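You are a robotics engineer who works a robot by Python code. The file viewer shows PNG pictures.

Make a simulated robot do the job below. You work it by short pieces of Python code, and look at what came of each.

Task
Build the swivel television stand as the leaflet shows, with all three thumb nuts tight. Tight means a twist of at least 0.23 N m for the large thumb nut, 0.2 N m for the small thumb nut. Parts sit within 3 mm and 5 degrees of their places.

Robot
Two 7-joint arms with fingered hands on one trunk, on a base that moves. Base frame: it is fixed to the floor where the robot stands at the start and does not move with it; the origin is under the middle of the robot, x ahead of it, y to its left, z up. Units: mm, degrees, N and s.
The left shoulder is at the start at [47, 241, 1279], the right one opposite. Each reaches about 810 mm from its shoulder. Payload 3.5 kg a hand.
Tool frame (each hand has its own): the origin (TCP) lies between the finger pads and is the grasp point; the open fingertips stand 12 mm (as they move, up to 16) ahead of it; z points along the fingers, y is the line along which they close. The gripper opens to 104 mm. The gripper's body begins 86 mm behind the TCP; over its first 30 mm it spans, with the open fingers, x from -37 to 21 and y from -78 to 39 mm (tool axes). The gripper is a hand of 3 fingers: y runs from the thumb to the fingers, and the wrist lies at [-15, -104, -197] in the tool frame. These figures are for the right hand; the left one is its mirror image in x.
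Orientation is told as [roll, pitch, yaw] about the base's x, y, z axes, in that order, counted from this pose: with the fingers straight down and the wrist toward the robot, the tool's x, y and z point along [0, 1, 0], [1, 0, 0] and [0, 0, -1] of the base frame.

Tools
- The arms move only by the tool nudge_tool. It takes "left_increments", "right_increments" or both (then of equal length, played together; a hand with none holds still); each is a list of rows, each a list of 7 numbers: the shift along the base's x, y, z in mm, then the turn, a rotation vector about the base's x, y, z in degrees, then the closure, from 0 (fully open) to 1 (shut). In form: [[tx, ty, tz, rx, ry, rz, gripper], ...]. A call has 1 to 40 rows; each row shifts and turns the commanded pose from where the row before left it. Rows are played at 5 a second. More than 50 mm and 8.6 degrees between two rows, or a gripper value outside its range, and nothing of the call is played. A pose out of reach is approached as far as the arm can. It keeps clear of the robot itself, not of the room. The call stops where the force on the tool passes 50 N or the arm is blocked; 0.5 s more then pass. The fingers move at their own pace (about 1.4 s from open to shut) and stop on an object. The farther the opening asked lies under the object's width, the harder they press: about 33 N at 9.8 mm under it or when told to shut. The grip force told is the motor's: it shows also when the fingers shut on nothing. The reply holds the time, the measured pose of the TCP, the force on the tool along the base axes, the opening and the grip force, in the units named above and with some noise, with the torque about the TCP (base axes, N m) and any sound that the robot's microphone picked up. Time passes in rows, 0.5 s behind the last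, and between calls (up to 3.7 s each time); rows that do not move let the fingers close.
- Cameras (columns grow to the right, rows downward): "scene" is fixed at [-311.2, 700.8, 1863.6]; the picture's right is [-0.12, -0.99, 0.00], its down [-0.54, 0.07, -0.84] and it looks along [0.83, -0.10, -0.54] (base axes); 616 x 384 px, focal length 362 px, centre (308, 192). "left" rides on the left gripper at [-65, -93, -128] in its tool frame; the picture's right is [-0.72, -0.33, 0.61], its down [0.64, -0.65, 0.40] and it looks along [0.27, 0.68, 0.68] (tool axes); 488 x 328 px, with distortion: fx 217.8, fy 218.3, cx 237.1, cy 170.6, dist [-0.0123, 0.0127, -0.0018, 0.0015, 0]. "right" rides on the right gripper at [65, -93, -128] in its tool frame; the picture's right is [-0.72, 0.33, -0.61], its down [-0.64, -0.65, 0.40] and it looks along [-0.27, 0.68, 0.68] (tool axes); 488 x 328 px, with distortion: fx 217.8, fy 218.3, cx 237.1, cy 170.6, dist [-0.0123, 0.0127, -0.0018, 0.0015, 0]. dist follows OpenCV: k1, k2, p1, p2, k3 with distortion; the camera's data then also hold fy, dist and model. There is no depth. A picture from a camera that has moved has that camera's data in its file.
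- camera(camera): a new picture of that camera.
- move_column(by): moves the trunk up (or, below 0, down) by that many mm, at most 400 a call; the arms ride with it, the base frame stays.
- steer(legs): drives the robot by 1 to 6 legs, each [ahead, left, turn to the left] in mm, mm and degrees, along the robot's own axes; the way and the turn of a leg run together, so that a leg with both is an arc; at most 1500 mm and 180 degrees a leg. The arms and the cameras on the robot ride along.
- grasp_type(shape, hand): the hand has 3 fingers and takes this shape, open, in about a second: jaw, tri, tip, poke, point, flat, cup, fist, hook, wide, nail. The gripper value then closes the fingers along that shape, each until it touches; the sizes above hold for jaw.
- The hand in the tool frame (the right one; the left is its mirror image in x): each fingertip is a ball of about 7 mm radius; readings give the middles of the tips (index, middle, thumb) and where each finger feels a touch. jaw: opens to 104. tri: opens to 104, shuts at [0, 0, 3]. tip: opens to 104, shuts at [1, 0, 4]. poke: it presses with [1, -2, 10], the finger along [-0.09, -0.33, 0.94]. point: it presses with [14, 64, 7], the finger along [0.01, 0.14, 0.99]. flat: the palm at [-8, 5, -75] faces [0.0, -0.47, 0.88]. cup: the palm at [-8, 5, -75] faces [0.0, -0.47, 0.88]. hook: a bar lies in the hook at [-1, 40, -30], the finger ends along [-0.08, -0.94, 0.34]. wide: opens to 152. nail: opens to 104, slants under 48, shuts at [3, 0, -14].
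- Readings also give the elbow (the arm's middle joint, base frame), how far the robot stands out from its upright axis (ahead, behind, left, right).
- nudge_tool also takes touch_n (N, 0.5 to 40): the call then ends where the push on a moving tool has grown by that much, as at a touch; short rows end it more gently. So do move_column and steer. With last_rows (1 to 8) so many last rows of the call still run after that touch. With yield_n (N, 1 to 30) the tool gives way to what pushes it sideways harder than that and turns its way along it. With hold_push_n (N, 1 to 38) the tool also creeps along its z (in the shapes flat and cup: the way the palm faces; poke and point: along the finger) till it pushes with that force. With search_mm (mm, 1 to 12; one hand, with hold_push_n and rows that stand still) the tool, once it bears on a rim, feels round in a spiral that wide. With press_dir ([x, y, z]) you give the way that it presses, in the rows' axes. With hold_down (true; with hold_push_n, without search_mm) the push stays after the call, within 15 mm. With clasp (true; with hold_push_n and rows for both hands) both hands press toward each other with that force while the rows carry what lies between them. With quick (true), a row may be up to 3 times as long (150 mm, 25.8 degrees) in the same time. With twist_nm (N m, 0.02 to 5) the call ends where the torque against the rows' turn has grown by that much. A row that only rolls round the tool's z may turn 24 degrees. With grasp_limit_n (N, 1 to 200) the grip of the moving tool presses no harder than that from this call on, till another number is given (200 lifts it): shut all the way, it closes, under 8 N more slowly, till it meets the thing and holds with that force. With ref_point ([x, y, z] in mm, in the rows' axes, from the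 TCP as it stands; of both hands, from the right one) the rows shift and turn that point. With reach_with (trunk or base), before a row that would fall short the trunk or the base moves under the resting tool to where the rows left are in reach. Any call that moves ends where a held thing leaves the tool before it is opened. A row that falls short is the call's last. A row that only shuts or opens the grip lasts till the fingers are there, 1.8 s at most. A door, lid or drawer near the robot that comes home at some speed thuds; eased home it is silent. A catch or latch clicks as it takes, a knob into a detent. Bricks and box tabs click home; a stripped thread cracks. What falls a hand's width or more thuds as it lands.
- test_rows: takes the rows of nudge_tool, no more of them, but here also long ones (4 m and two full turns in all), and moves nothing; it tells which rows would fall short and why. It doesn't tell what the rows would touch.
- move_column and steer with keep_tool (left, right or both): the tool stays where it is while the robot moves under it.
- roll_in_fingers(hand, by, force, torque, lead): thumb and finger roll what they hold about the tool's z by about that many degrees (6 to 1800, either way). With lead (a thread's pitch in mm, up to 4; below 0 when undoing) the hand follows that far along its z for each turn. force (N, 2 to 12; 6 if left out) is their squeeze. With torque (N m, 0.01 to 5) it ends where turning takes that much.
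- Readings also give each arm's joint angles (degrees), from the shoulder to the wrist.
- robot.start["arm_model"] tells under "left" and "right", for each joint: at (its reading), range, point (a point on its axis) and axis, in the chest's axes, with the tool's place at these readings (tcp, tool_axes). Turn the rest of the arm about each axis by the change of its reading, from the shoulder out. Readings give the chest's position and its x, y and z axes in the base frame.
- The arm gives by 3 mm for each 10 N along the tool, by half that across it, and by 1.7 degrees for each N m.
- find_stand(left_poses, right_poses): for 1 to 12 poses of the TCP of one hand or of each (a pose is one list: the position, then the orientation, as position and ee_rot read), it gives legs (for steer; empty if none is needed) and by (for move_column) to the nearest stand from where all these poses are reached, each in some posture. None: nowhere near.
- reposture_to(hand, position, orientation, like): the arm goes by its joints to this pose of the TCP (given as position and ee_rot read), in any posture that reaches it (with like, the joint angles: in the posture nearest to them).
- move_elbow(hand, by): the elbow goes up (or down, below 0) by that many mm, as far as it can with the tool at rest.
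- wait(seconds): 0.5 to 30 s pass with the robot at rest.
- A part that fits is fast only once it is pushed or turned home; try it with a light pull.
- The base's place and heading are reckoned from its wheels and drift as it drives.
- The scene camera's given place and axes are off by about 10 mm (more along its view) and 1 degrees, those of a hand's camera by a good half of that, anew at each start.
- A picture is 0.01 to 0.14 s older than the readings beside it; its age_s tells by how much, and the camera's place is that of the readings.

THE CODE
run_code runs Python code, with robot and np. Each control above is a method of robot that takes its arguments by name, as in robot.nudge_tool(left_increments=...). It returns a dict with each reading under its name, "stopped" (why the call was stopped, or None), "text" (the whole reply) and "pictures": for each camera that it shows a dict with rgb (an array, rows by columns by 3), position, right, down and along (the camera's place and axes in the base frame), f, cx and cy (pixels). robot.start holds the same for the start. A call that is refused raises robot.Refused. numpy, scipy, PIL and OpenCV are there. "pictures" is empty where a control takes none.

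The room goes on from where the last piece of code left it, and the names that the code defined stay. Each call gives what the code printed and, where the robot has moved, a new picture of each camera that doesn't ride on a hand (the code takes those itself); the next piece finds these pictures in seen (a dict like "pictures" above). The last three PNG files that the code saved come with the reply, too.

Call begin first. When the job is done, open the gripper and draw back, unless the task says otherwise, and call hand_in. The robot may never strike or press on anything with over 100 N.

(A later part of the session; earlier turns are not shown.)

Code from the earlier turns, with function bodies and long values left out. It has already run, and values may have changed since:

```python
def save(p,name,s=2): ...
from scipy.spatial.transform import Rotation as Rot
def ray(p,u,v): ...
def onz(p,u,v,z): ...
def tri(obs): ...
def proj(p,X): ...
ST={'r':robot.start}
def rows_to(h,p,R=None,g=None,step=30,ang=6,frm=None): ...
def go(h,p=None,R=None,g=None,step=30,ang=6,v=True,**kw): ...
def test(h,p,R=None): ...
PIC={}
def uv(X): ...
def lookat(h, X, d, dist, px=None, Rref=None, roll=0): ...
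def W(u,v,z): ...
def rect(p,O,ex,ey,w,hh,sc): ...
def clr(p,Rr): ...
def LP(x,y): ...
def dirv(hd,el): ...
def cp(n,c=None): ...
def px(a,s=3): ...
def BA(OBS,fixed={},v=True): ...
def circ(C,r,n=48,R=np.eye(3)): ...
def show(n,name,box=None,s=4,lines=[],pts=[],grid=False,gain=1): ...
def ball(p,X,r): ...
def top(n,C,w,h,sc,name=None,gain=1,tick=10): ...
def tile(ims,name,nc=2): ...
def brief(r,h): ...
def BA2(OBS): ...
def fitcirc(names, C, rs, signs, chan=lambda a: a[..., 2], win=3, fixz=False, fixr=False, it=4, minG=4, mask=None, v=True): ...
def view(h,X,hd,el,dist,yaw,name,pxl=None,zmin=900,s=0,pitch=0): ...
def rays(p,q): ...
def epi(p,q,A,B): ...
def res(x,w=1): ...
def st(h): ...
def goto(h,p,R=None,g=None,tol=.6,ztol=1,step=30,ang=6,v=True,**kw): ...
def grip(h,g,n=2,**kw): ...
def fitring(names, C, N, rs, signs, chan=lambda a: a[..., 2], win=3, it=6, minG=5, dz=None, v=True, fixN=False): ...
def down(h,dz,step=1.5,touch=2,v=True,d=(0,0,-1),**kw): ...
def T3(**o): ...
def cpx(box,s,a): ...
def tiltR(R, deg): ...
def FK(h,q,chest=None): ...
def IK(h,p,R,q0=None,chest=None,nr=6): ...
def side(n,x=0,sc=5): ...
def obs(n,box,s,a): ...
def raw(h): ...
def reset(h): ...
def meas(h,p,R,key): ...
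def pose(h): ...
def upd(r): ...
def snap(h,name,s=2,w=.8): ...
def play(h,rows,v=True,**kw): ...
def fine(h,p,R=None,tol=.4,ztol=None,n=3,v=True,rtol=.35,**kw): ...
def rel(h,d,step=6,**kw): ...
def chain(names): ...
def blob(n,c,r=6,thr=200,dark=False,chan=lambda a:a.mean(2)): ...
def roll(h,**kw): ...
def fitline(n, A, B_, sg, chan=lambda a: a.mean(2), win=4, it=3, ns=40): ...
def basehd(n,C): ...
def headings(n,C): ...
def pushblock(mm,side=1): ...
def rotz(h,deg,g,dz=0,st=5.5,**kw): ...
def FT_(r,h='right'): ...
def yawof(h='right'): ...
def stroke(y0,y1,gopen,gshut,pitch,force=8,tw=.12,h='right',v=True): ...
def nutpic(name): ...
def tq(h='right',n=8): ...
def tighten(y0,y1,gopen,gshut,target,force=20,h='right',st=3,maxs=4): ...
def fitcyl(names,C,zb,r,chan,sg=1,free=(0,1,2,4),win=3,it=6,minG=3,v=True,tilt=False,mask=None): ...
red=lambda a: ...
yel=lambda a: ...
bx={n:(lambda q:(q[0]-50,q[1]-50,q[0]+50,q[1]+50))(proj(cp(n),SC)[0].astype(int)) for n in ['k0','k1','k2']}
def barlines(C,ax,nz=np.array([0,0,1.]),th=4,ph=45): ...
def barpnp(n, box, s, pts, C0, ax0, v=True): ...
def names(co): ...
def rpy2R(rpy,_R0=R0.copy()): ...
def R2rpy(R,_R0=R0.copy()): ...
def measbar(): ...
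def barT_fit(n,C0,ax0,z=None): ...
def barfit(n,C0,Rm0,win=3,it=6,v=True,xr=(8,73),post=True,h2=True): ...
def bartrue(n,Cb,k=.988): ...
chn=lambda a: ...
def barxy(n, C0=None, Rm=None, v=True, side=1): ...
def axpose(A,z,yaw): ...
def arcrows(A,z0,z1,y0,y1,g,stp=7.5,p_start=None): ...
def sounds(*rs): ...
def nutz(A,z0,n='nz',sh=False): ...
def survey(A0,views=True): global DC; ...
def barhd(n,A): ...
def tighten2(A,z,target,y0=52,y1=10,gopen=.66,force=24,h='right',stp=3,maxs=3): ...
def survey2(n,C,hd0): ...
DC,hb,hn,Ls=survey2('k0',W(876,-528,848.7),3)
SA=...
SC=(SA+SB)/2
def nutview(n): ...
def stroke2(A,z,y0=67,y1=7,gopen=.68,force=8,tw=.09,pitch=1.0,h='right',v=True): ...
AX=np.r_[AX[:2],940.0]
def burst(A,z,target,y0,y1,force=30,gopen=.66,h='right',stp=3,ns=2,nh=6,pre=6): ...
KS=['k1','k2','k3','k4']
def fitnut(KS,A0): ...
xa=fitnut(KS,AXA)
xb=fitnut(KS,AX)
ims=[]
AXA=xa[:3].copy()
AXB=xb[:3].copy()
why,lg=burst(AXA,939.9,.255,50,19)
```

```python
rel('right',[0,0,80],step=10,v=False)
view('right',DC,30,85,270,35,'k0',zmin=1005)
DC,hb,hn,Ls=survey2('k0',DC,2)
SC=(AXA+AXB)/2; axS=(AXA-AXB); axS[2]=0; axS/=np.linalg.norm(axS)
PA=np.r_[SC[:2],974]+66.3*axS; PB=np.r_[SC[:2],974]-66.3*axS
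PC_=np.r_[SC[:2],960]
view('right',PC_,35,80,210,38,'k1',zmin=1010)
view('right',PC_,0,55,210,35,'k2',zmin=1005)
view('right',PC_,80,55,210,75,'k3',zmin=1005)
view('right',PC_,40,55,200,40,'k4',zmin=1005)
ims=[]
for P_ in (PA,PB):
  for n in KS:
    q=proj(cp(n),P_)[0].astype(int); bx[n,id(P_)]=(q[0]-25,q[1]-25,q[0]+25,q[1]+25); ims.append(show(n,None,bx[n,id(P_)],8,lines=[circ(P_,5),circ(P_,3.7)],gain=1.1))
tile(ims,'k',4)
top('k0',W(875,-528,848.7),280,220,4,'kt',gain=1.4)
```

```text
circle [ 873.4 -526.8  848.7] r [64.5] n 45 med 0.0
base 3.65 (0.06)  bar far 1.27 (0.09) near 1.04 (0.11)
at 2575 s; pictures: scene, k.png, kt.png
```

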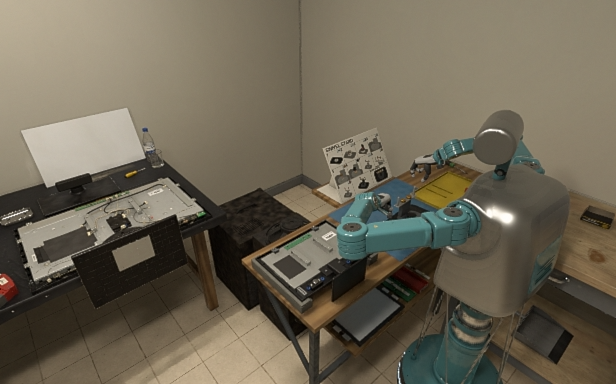

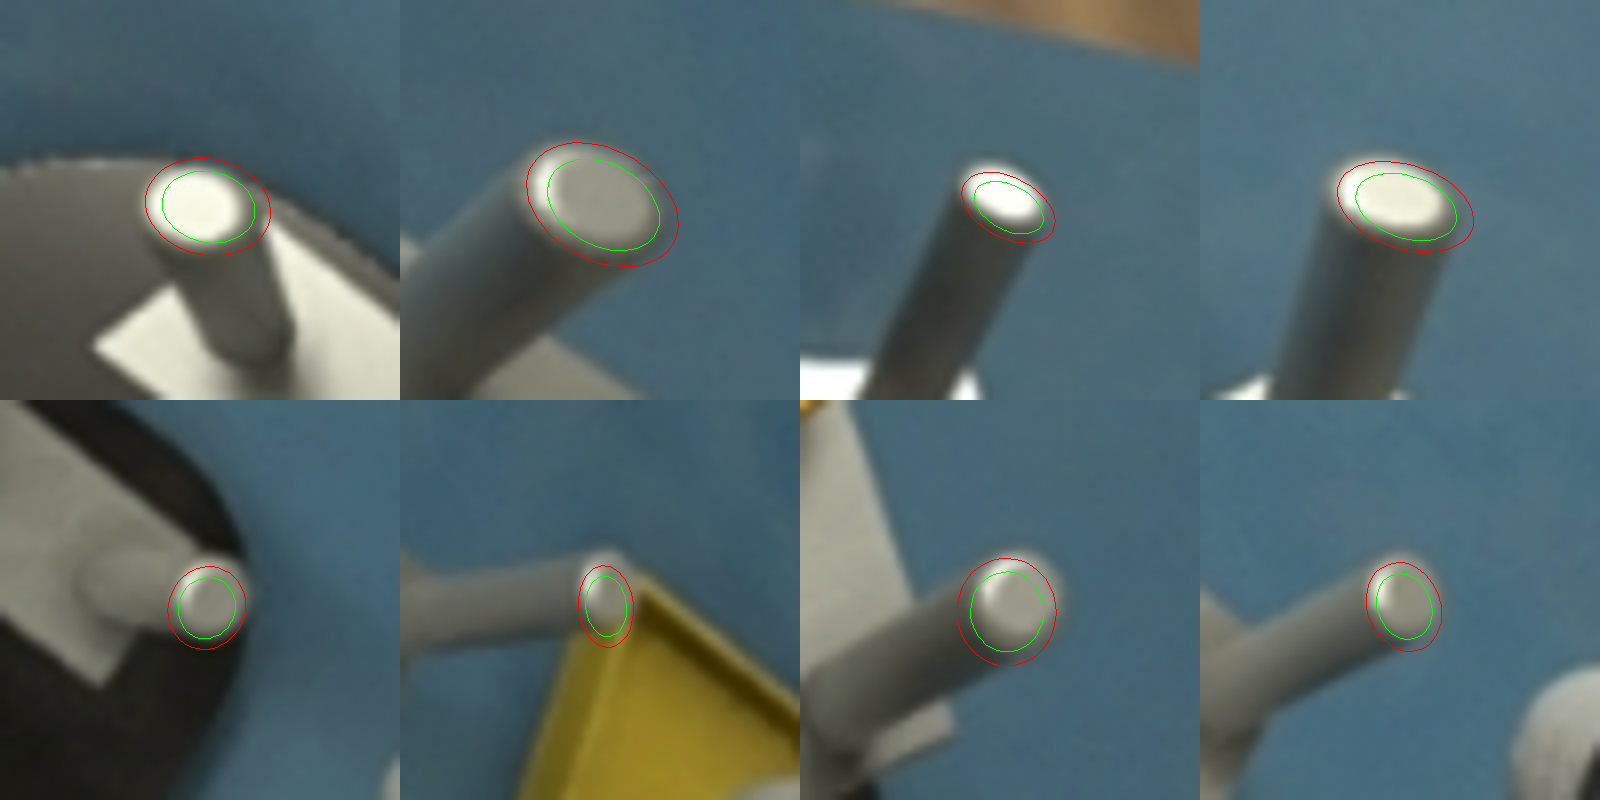

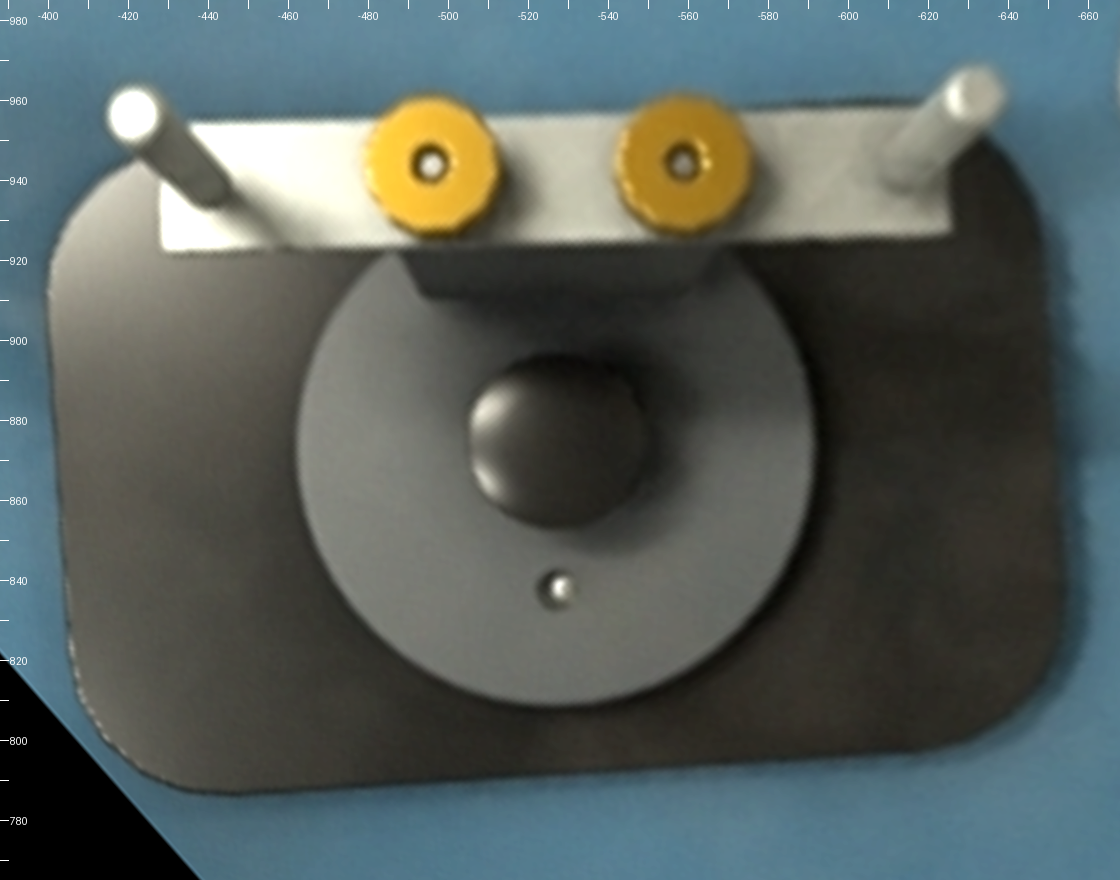

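```python
ia,ib=id(PA),id(PB)
PA2,e1=tri([obs(n,bx[n,ia],8,a) for n,a in zip(KS,[(202,205),(201,199),(208,196),(200,199)])])
PB2,e2=tri([obs(n,bx[n,ib],8,a) for n,a in zip(KS,[(211,197),(208,194),(215,198),(203,197)])])
PA,PB=PA2,PB2; print(uv(PA),e1,uv(PB),e2,np.linalg.norm(PA-PB),np.degrees(np.arctan2(*uv(PA-PB)[1::-1]))-90)
go('right',W(920,-700,1050),rpy2R([0,0,50]),v=False)
goto('right',W(850,-950,990),rpy2R([0,0,50]),tol=3,ztol=3,v=False)
CX=W(816,-969,842)
view('right',CX,40,80,190,50,'n0',zmin=900)
view('right',CX,-20,55,170,20,'n1',zmin=895)
view('right',CX,80,55,170,80,'n2',zmin=895)
s1,L1=fitcyl(['n0','n1','n2'],W(833,-975,846.5),824,9,red,-1,free=(0,1,2,4))
s2,L2=fitcyl(['n0','n1','n2'],W(798.5,-962.5,846.5),824,9,red,-1,free=(0,1,2,4))
ims=[]
for n in ['n0','n1','n2']:
    q=proj(cp(n),CX)[0].astype(int); ims.append(show(n,None,(q[0]-50,q[1]-50,q[0]+50,q[1]+50),6,lines=L1+L2,gain=1.2))
tile(ims,'k',3)
```

```text
[ 917.6 -458.   975.2] [0.2 0.1 0.2 0.2] [ 920.  -590.2  974.2] [0.3 0.2 0.2 0.4] 132.31043286149114 1.0328688363948402
cyl [ 833.8 -974.3  848.1] zb 824.0 r 6.76 tilt [0. 0.] n 181 med 0.48
cyl [ 799.3 -962.8  848. ] zb 824.0 r 7.02 tilt [0. 0.] n 205 med 0.55
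at 2588 s; pictures: scene, k.png
```

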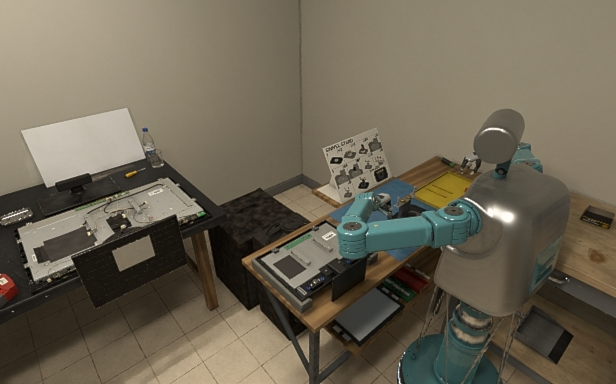

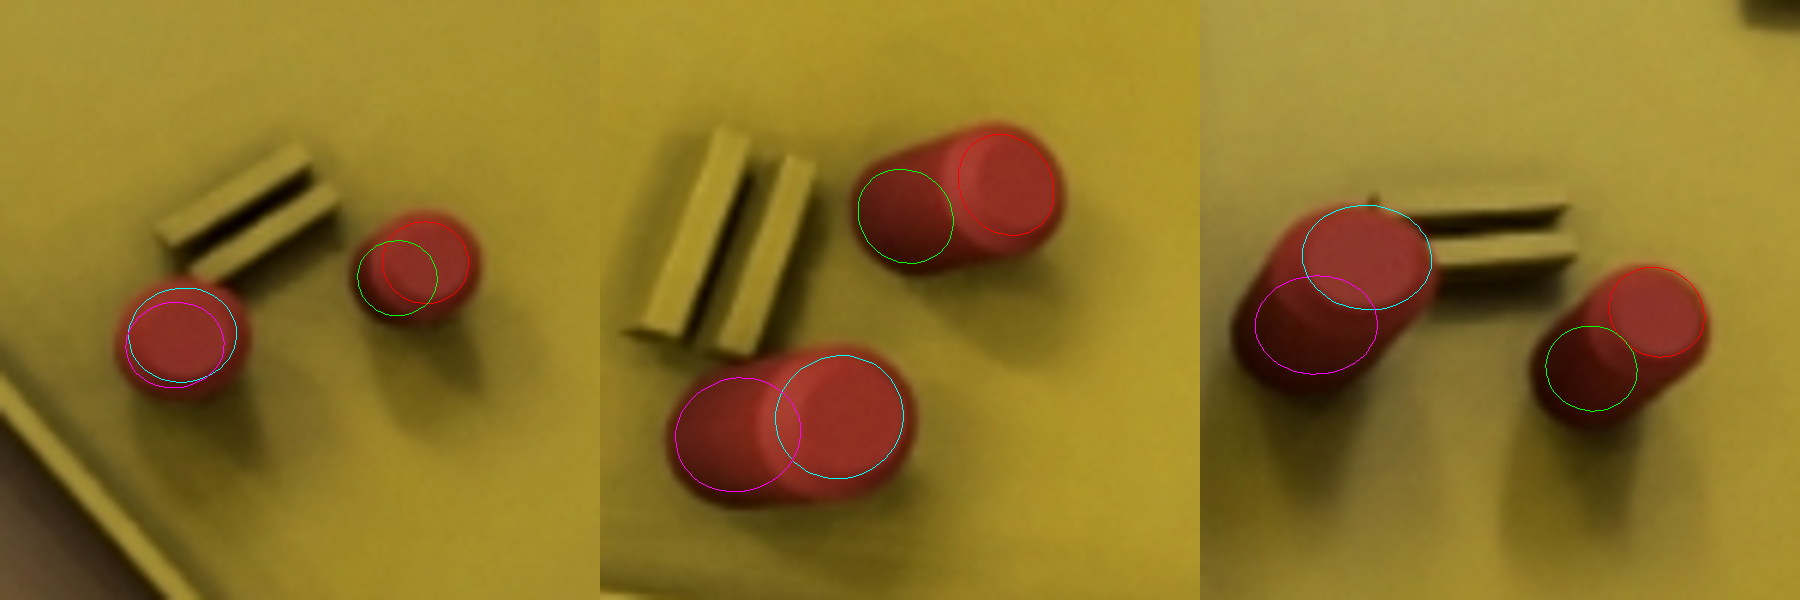

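```python
grn=lambda a:a[...,1]
s1,L1=fitcyl(['n0','n1','n2'],W(833.8,-974.3,846.5),824,9,grn,1,free=(0,1,2,3,4))
s2,L2=fitcyl(['n0','n1','n2'],W(799.3,-962.8,846.5),824,9,grn,1,free=(0,1,2,3,4))
ims=[]
for n in ['n0','n1','n2']:
    q=proj(cp(n),CX)[0].astype(int); ims.append(show(n,None,(q[0]-50,q[1]-50,q[0]+50,q[1]+50),6,lines=L1+L2+[circ(np.r_[s[:2],s[2]+2.5],6.3) for s in (s1,s2)],gain=1.2))
tile(ims,'k',3)
for yw in (140,125,-40,-25):
    print(yw,end=' '); test('right',np.r_[s2[:2],845],rpy2R([0,0,yw]))
```

```text
cyl [ 833.9 -975.1  846.1] zb 824.6 r 8.96 tilt [0. 0.] n 222 med 0.29
cyl [ 799.  -963.6  846.1] zb 824.4 r 9.00 tilt [0. 0.] n 204 med 0.3
140 right hand would fall short: row 1, 2, 3, 4, 5, 6, 8 (row 1: the arm is stretched; short by 5.0 mm and 3.0 degrees; the last pose is in reach with the trunk moved by -150.0 mm; with reach_with the robot looks for a place from which the rows are in reach)
right fingertips at the last pose, as now bent (base frame): [[1190.0, -316.0, 840.0], [1217.0, -327.0, 892.0], [1228.0, -348.0, 841.0]]
125 right hand would fall short: row 3 (row 3: the arm is stretched; short by 17.0 mm and 8.0 degrees; another posture of the arm reaches the last pose; with reach_with the robot looks for a place from which the rows are in reach)
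right fingertips at the last pose, as now bent (base frame): [[1195.0, -312.0, 840.0], [1218.0, -330.0, 892.0], [1223.0, -353.0, 841.0]]
-40 every row is in reach
right fingertips at the last pose, as now bent (base frame): [[1226.0, -347.0, 841.0], [1199.0, -336.0, 893.0], [1188.0, -315.0, 842.0]]
-25 every row is in reach
right fingertips at the last pose, as now bent (base frame): [[1229.0, -342.0, 841.0], [1200.0, -338.0, 893.0], [1184.0, -320.0, 842.0]]
at 2588 s; pictures: scene, k.png
```

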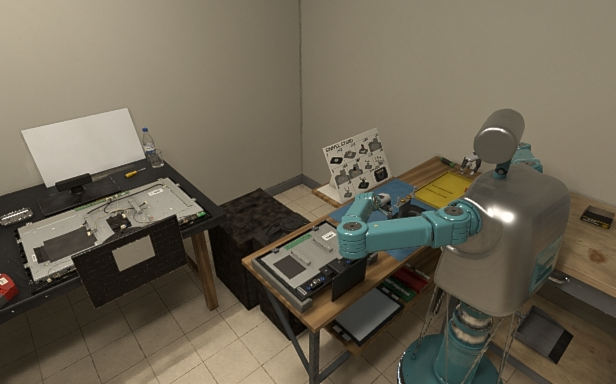

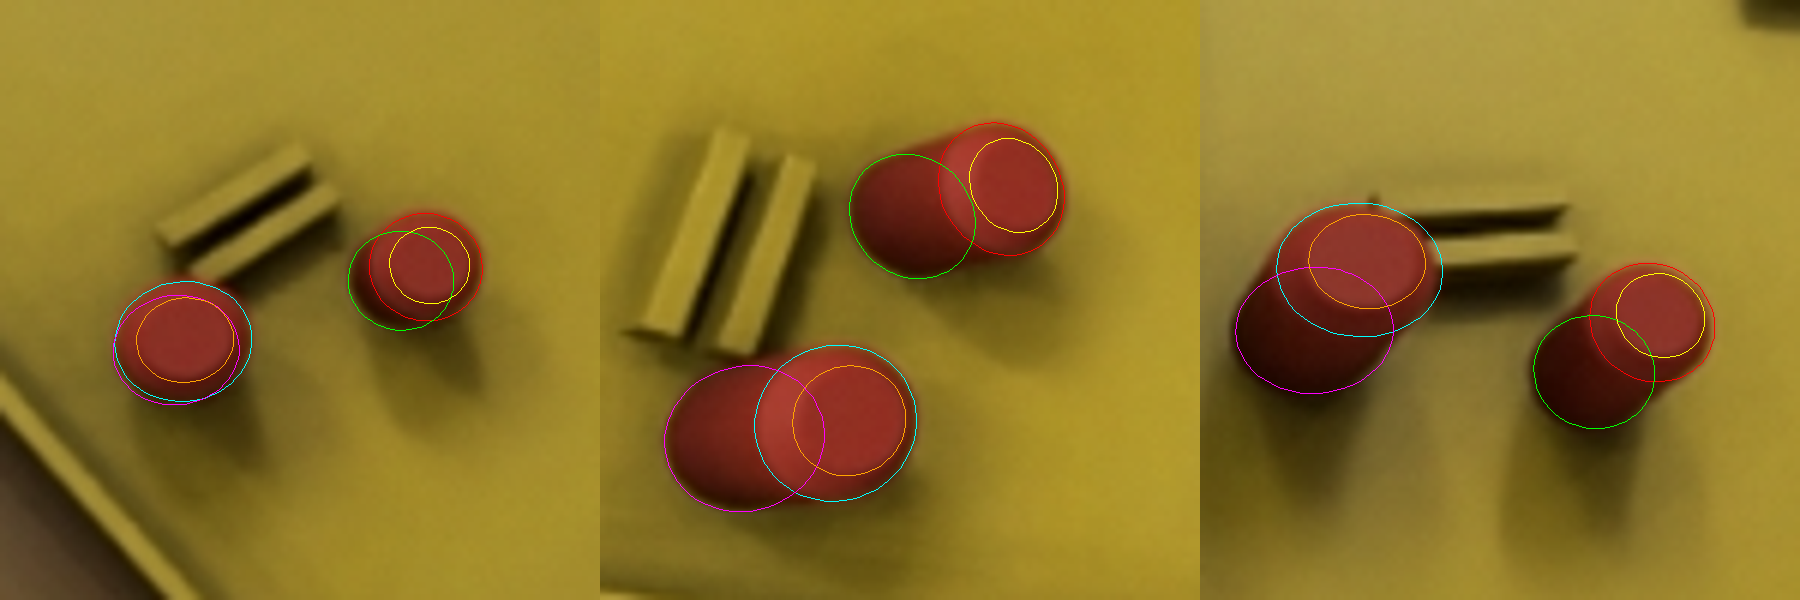

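```python
def slv(n,C,v=True,tilt=False):
    x,L=fitcyl([n],C,C[2]-21.6,9,grn,1,free=(0,1),tilt=tilt,v=v,minG=5,mask=getattr(slv,'mask',None)); tp,tR=PIC[n]['tcp']
    if v: print('   in tool',tR.T@(x[:3]-tp))
    return x,L
Rn=rpy2R([0,0,62]); r=grip('right',.70,n=2,v=False)
Pg=np.r_[s1[:2],0]-Rn@np.array([0.4,-.7,0])
goto('right',Pg+[0,0,915],Rn,step=15,v=False)
goto('right',Pg+[0,0,872],Rn,step=8,tol=.4,touch_n=4)
print(ST['r']['right_joint angles'],uv(np.array(ST['r']['right_elbow'])))
snap('right','n3',0); x_,L_=slv('n3',s1[:3])
show('n3','g2',(150,150,310,290),6,lines=L_)
```

```text
tips [[0.5, 19.0, 4.3], [-8.7, -4.7, -48.0], [-0.4, -21.1, 2.9]]
right t 2593.1 uvz [ 834.7 -976.7  872.6] rot [-0.2, -0.1, 61.8] F [0.5, 0.6, -1.0] T [0.02, -0.02, 0.01] w 29.3 gf 0.1 stop None
   > right joints allow a turn about the tool's z of: [20.0, -40.0]
   fine 1 err [0. 0. 0.]
[75.7, 85.6, -94.4, 69.8, 136.8, -45.2, -70.7] [ 519.6 -918.3 1181.9]
cyl [ 832.3 -975.9  846.1] zb 824.5 r 9.00 tilt [0. 0.] n 77 med 0.1
   in tool [ 0.9 -2.5 26.2]
at 2594 s; pictures: scene, g2.png
```

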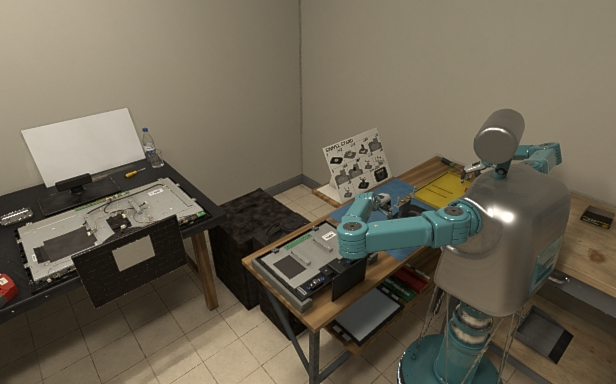

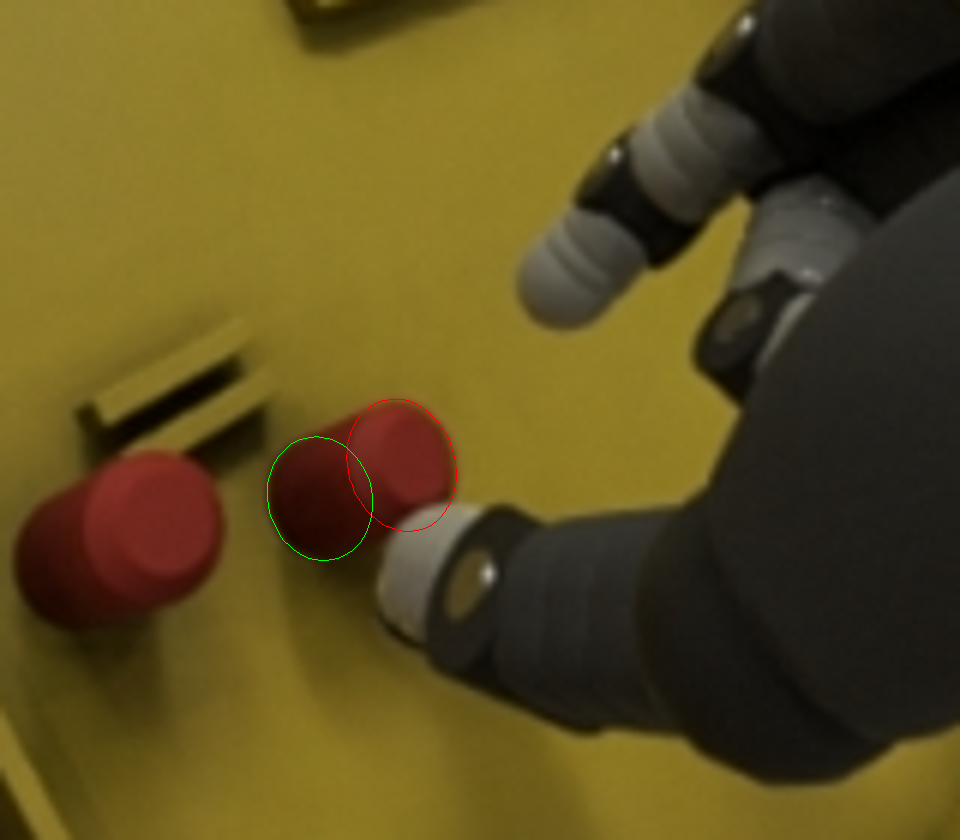

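```python
rel('right',Rn@np.array([.4,-1.2,0]),v=False)
r=down('right',29,2.5,2,v=False); print(r['stopped'],r.get('right_touch'))
snap('right','n3',0); x_,L_=slv('n3',x_[:3]); tp,tR=pose('right'); c=tR.T@(x_[:3]-tp); print(uv(tp))
e=np.r_[c[:2]-[.4,-.7],0]
assert not r['stopped'] and np.linalg.norm(e)<3.5
if np.linalg.norm(e)>.6: rel('right',tR@e*.8,v=False)
r=play('right',[[0,0,0,0,0,0,g] for g in (.74,.77,.8,.83,.86,.9,1,1,1)],grasp_limit_n=7); print(r['right_fingertips'])
snap('right','n4',0); x_,L4=slv('n4',x_[:3]); tp,tR=pose('right'); slT=tR.T@(x_[:3]-tp)
rel('right',[0,0,40],step=5)
snap('right','n5',0); tp,tR=pose('right'); x_,L5=slv('n5',tp+tR@slT)
tile([show(n,None,(180,170,290,270),7,lines=L,gain=1.3) for n,L in (('n4',L4),('n5',L5))],'k',2)
```

```text
None None
cyl [ 833.1 -976.4  846.1] zb 824.5 r 9.00 tilt [0. 0.] n 84 med 0.1
   in tool [-0.6 -0.9 -2.4]
[ 833.6 -975.5  843.7]
right t 2600.7 uvz [ 834.7 -975.2  843.1] rot [-0.2, -0.1, 61.8] F [-0.7, -0.4, -0.6] T [-0.03, -0.04, 0.01] w 20.2 gf 6.8 stop None
   > left_mean force: [-0.18, 0.0, 0.22]
   > right_mean force: [0.12, -0.13, -0.13]
   > right_touch: [[1.1, 10.1, 2.2], -, [0.4, -7.0, 1.5]]
   > right joints allow a turn about the tool's z of: [20.0, -40.0]
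[[1.5, 14.5, 2.4], [-8.8, -2.9, -58.0], [0.5, -12.2, 1.7]]
cyl [ 835.7 -974.8  846.1] zb 824.5 r 9.00 tilt [0. 0.] n 74 med 0.4
   in tool [ 0.3  2.1 -2.4]
right t 2603.5 uvz [ 833.  -977.3  884.9] rot [-0.2, -0.1, 61.8] F [0.6, -0.1, 0.0] T [-0.02, 0.04, 0.01] w 17.5 gf 6.8 stop None
   > right_touch: [[1.4, 10.7, 3.0], -, [0.3, -6.7, 2.1]]
   > right joints allow a turn about the tool's z of: [20.0, -50.0]
cyl [ 835.5 -975.1  886.7] zb 865.1 r 9.00 tilt [0. 0.] n 76 med 0.3
   in tool [ 0.7  2.2 -2.4]
at 2604 s; pictures: scene, k.png
```

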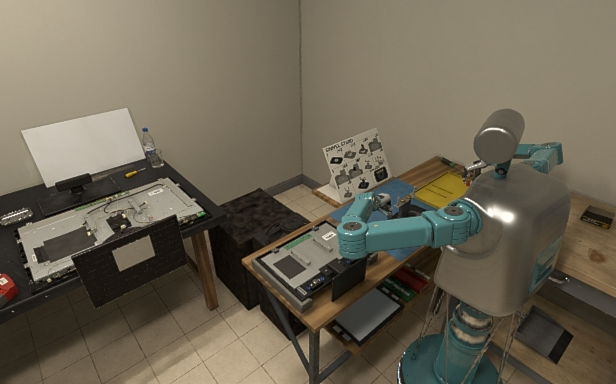

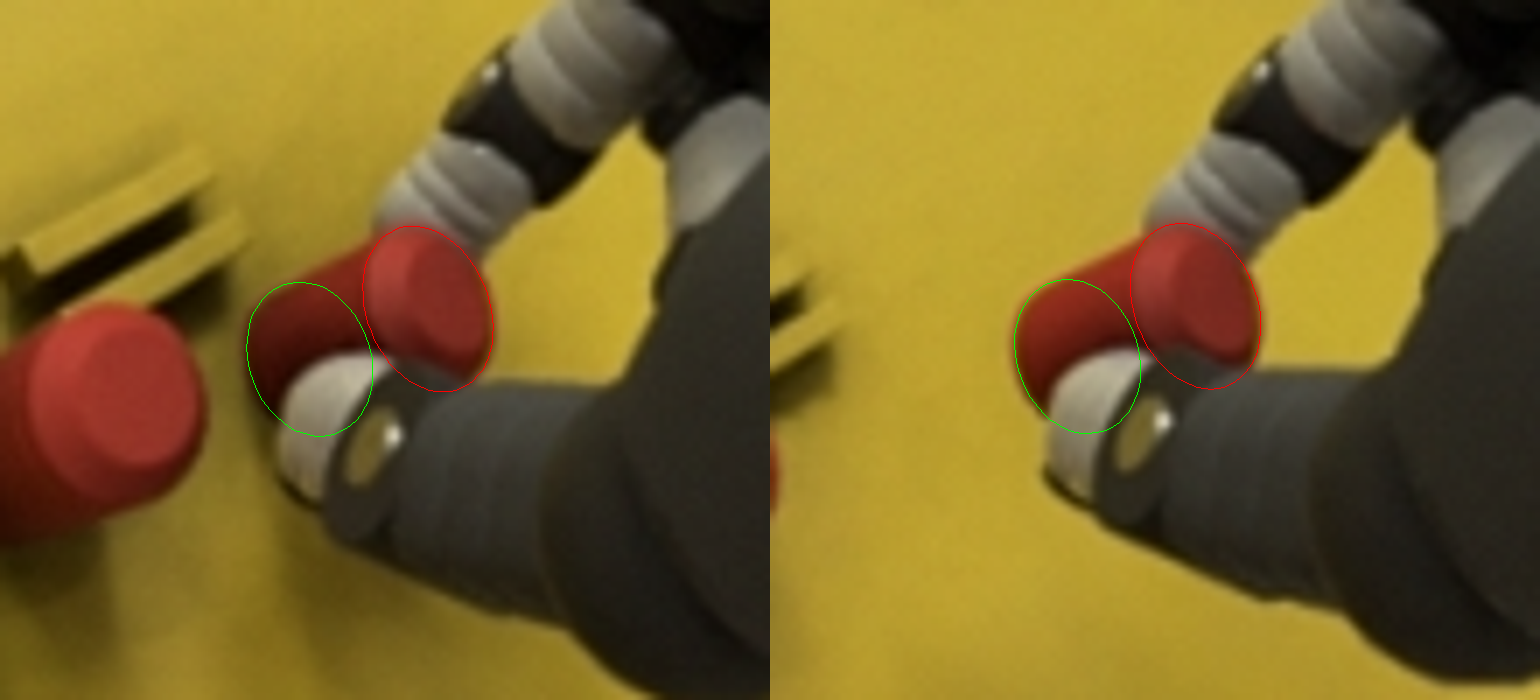

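```python
slT=np.array([.6,2.1,-2.4])
rel('right',[0,0,150],step=20,v=False)
Rp=rpy2R([0,0,55])
Pp=np.r_[PA[:2],0]-Rp@np.r_[slT[:2],0]
goto('right',Pp+[0,0,1040],Rp,step=25,ang=5,v=False)
goto('right',Pp+[0,0,1016],Rp,step=8,tol=.4,touch_n=4)
print(ST['r']['right_joint angles'],uv(np.array(ST['r']['right_elbow'])))
snap('right','n3',0); tp,tR=pose('right')
x_,L5=slv('n3',tp+tR@slT); x2,L6=slv('n3',x_[:3],tilt=True)
show('n3','k',(170,170,280,270),9,lines=L5+[circ(PA,3.7),circ(PA-[0,0,1.3],5),circ(PA-[0,0,45.5],5)],gain=1.3)
```

```text
right t 2614.2 uvz [ 915.7 -457.8 1016.2] rot [-0.3, 0.0, 55.1] F [-0.1, -0.3, 0.1] T [0.02, 0.02, 0.03] w 15.4 gf 7.0 stop None
   > right_touch: [[-0.4, 11.4, 2.5], -, [0.0, -5.8, 1.8]]
   > right joints allow a turn about the tool's z of: [130.0, -200.0]
   fine 2 err [0. 0. 0.]
[93.3, 33.2, -83.4, 117.6, 56.4, -77.7, 62.8] [ 751.  -775.4 1189.7]
cyl [ 918.2 -458.  1018.5] zb 996.9 r 9.00 tilt [0. 0.] n 74 med 0.5
   in tool [ 0.   2.3 -2.4]
cyl [ 919.8 -457.6 1018.5] zb 996.9 r 9.00 tilt [8.5 2.7] n 77 med 0.2
   in tool [-0.1  3.9 -2.4]
at 2615 s; pictures: scene, k.png
```

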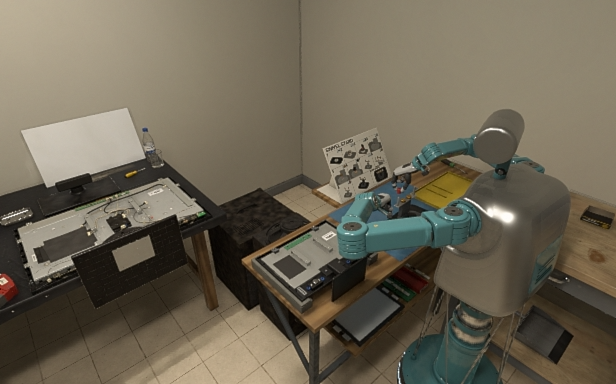

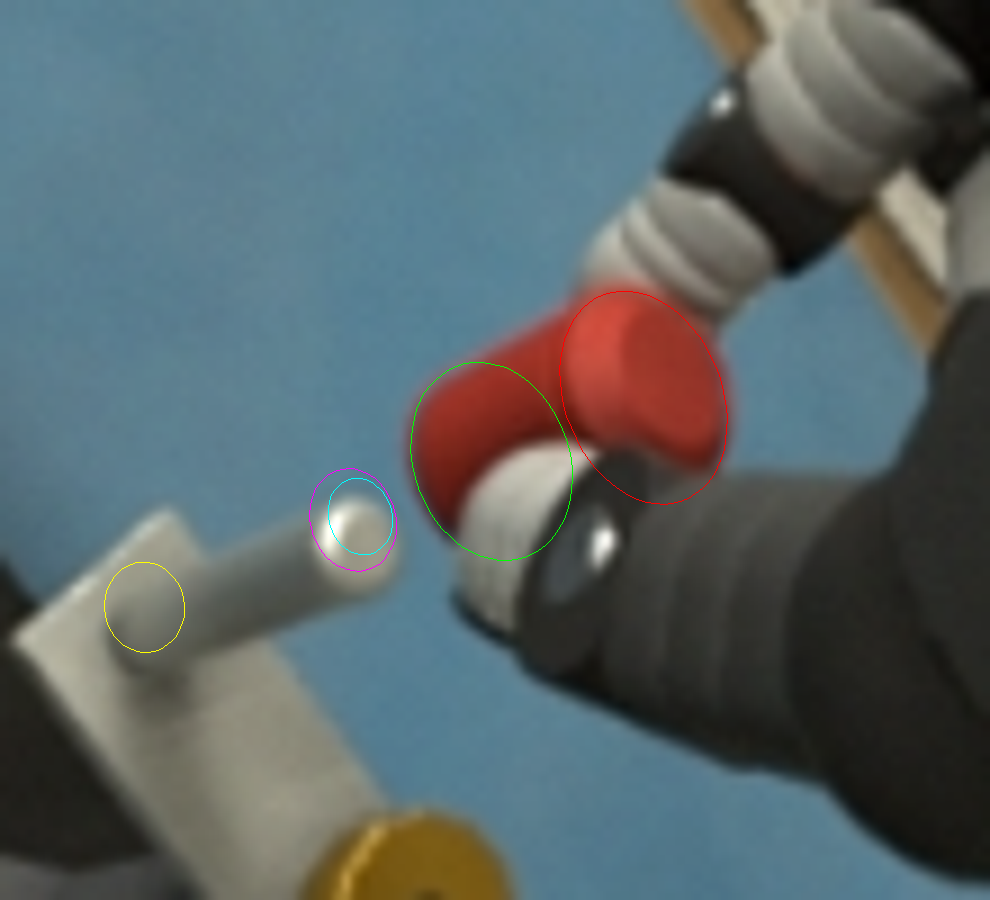

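```python
snap('left','l0',0); snap('right','n3',0)
x2,L6=slv('n3',x_[:3],tilt=True)
q=proj(cp('l0'),x2[:3])[0].astype(int); print(q,uv(cp('l0')['position']))
tile([show('n3',None,(175,175,275,265),8,lines=L6,gain=1.3),show('l0',None,(q[0]-35,q[1]-25,q[0]+45,q[1]+47),10,lines=L6+[circ(PA,3.7),circ(PA-[0,0,45.5],5)],gain=1.3)],'k',2)
print(ST['r']['right_touch'],ST['r']['right_fingertips'])
```

```text
cyl [ 919.8 -457.6 1018.5] zb 996.9 r 9.00 tilt [8.6 2.7] n 77 med 0.2
   in tool [-0.1  3.9 -2.4]
[214 123] [ 768.9 -180.7 1083.3]
[[-0.7, 10.9, 2.9], None, [-0.2, -6.2, 1.9]] [[0.4, 14.4, 3.8], [-8.8, -2.9, -58.0], [0.4, -9.8, 2.1]]
at 2617 s; pictures: scene, k.png
```

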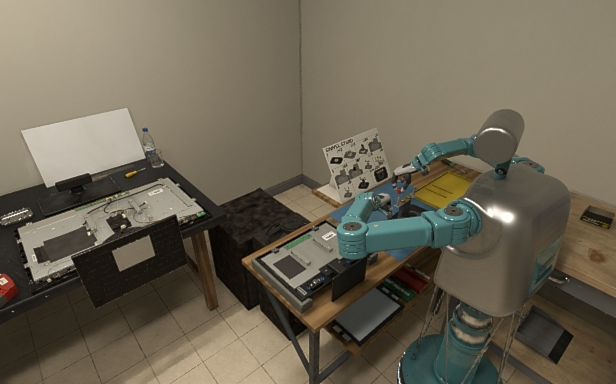

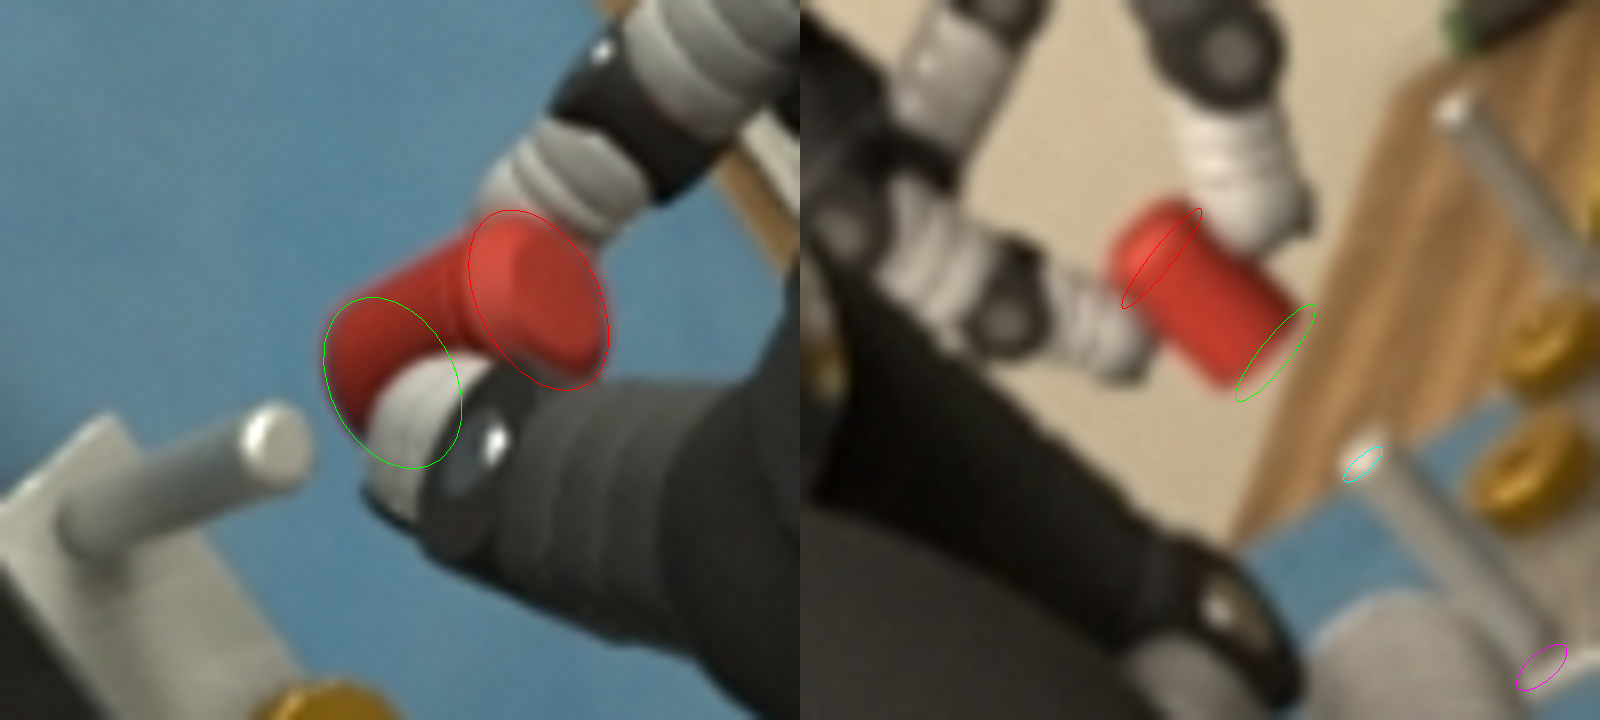

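```python
nv=np.r_[x2[5:7],1]; nv/=np.linalg.norm(nv); rv=np.cross(nv,[0,0,1]); rv=rv/np.linalg.norm(rv)*np.degrees(np.arccos(nv[2]))
Qr=Rot.from_rotvec(rv,degrees=True).as_matrix(); tp,tR=pose('right'); bot=x2[:3]-21.6*nv
botT=tR.T@(bot-tp); shT=tR.T@(x2[:3]-tp)
Rp=Qr@tR; goto('right',np.r_[PA[:2],990]-Rp@botT,Rp,step=4,ang=2.5,tol=.5)
snap('left','l0',0); snap('right','n3',0); tp,tR=pose('right')
x2,L6=slv('n3',tp+tR@shT,tilt=True)
q=proj(cp('l0'),PA+[0,0,15])[0].astype(int); bl=(q[0]-35,q[1]-35,q[0]+35,q[1]+30); br=(185,180,275,265)
tile([show('n3',None,br,9,lines=L6+[circ(PA,3.7)],gain=1.3),show('l0',None,bl,12,gain=1.3)],'k',2)
```

```text
right t 2617.8 uvz [ 913.6 -458.3 1010.5] rot [-0.2, -9.1, 55.0] F [-0.3, 0.1, 0.6] T [-0.03, 0.0, 0.02] w 15.4 gf 7.1 stop None
   > right_touch: [[0.6, 11.4, 3.5], -, [0.0, -5.5, 2.0]]
   > right joints allow a turn about the tool's z of: [110.0, -220.0]
   fine 0 err [-0.2  0.3  0.6]
cyl [ 918.  -457.4 1012.8] zb 991.2 r 9.00 tilt [ 0.9 -0.3] n 76 med 0.2
   in tool [-0.2  4.2 -2.4]
at 2619 s; pictures: scene, k.png
```

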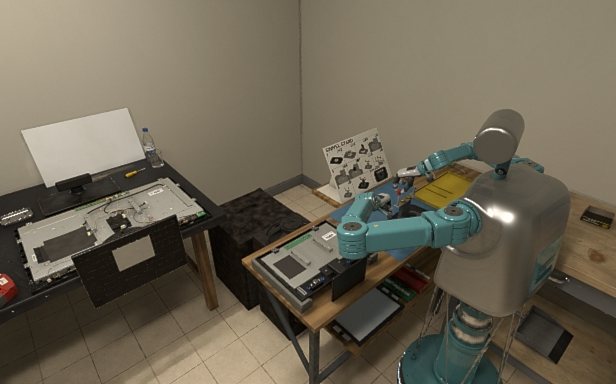

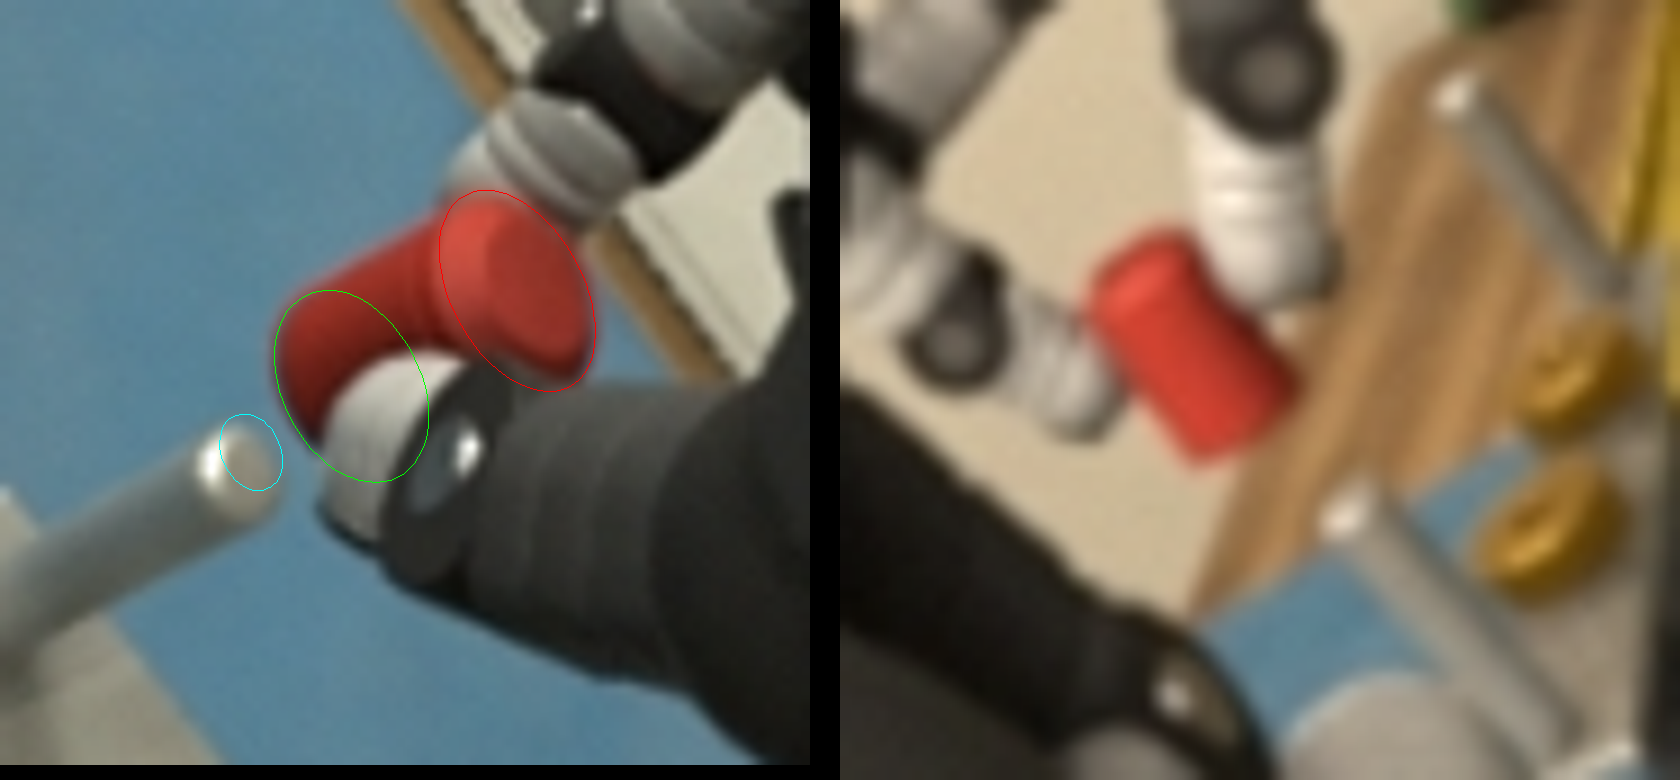

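```python
Bt,e1=tri([obs('n3',br,9,(352,386)),obs('l0',bl,12,(408,422))])
Pt,e2=tri([obs('n3',br,9,(243,467)),obs('l0',bl,12,(508,507))])
print(uv(Bt),e1,uv(Pt),e2,'diff',uv(Pt-Bt))
print('right only',uv(onz(cp('n3'),*cpx(br,9,(243,467)),974.6)),uv(onz(cp('n3'),*cpx(br,9,(352,386)),991.2)))
```

```text
[ 917.3 -457.   992.8] [1.2 1.2] [ 915.7 -458.2  976.2] [0.7 0.7] diff [ -1.6  -1.2 -16.5]
right only [ 916.2 -458.5  974.6] [ 917.3 -457.3  991.2]
at 2619 s; pictures: none, as the robot has not moved
```

```python
rel('right',W(-1.4,-1.2,0)-W(0,0,0)+[0,0,-11],step=4,v=False)
r=down('right',18,1,2.5)
r=play('right',[[0,0,0,0,0,0,1]]*3,v=False); print(uv(pose('right')[0]),FT_(r),sounds(r))
snap('left','l0',0); snap('right','n3',0); tp,tR=pose('right')
x2,L6=slv('n3',tp+tR@shT,tilt=True)
tile([show('n3',None,br,9,lines=L6,gain=1.3),show('l0',None,bl,12,gain=1.3)],'k',2)
```

```text
right t 2624.2 uvz [ 912.5 -460.5  981.3] rot [-0.2, -9.0, 55.0] F [0.0, -1.4, 1.8] T [0.0, 0.02, 0.0] w 15.3 gf 7.1 stop None
   > right_touch: [[-0.1, 10.6, 3.3], -, [-0.1, -5.7, 3.4]]
   > right joints allow a turn about the tool's z of: [110.0, -220.0]
[ 912.6 -459.9  980.8] F [0.49, -0.41, 1.97] T [-0.01, 0.04, -0.01] w 15.3 gf 6.8 []
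cyl [ 917.2 -458.9  983.9] zb 962.3 r 9.00 tilt [2.9 2. ] n 76 med 0.2
   in tool [-0.8  4.7 -2.3]
at 2627 s; pictures: scene, k.png
```

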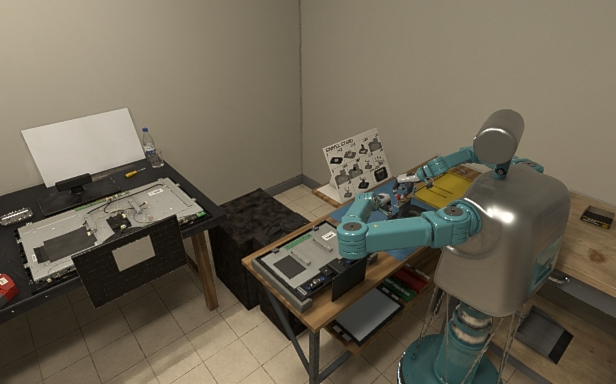

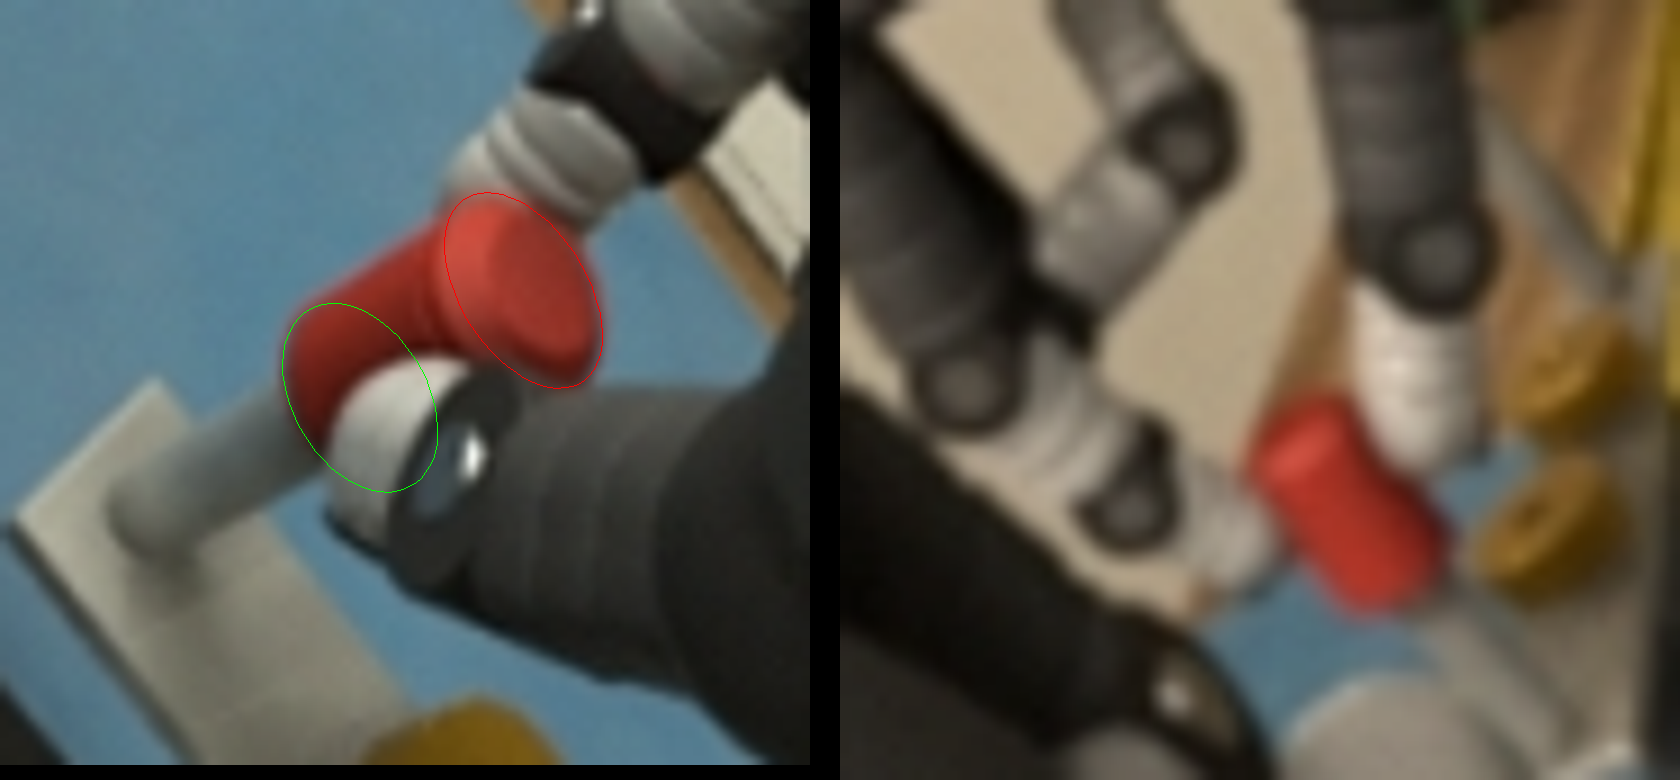

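```python
for k in range(10):
    r=play('right',[[0,0,-1,0,0,0,1]]+[[0,0,0,0,0,0,1]]*3,v=False); print(uv(pose('right')[0]),FT_(r),(r.get('right_touch') or [])[::2],sounds(r))
    if r['right_mean force'][2]>5.5 or sounds(r): break
snap('left','l0',0); snap('right','n3',0); tp,tR=pose('right')
tile([show('n3',None,br,9,gain=1.3),show('l0',None,bl,12,gain=1.3)],'k',2)
```

```text
[ 912.9 -459.7  980. ] F [0.72, 0.0, 2.07] T [-0.01, 0.01, -0.03] w 15.4 gf 7.5 [[0.4, 11.4, 2.6], [-0.3, -5.6, 3.1]] []
[ 912.9 -459.7  979.2] F [0.74, -0.47, 2.25] T [0.03, 0.0, 0.02] w 15.4 gf 7.2 [[0.3, 11.2, 3.1], [0.0, -6.8, 3.0]] []
[ 912.9 -459.7  978.2] F [0.91, 0.11, 1.87] T [0.0, 0.02, -0.02] w 15.4 gf 7.4 [[0.3, 11.6, 3.4], [-0.5, -5.8, 2.3]] []
[ 912.9 -459.6  977.3] F [1.78, -0.15, 2.5] T [-0.03, 0.01, 0.01] w 15.3 gf 6.9 [[-0.5, 10.5, 2.7], [0.3, -5.5, 2.8]] []
[ 912.9 -459.8  976.2] F [1.0, 0.03, 1.92] T [0.01, -0.04, 0.0] w 15.3 gf 7.2 [[-0.1, 10.5, 3.0], [-0.2, -4.4, 3.1]] []
[ 912.9 -459.9  975.2] F [2.13, 0.48, 2.5] T [0.03, 0.01, -0.05] w 15.4 gf 7.3 [[-0.2, 11.2, 2.2], [0.5, -5.5, 3.5]] []
[ 913.  -459.8  974.2] F [1.68, 0.08, 2.12] T [-0.02, 0.0, 0.03] w 15.4 gf 7.1 [[-0.2, 11.2, 2.9], [0.0, -5.1, 2.8]] []
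[ 913.  -459.9  973.2] F [2.41, 0.16, 2.54] T [-0.02, -0.02, -0.02] w 15.2 gf 7.3 [[0.6, 12.1, 3.0], [0.5, -4.7, 3.3]] []
[ 913.  -459.9  972.2] F [1.92, 0.58, 2.89] T [0.01, -0.03, 0.0] w 15.8 gf 7.3 [[-0.5, 9.9, 3.7], [0.2, -4.8, 2.3]] []
[ 913.  -460.   971.5] F [1.65, -0.47, 4.74] T [-0.01, -0.03, 0.02] w 13.6 gf 7.2 [[-0.8, 11.4, 3.2], [0.1, -5.5, 2.9]] []
at 2637 s; pictures: scene, k.png
```

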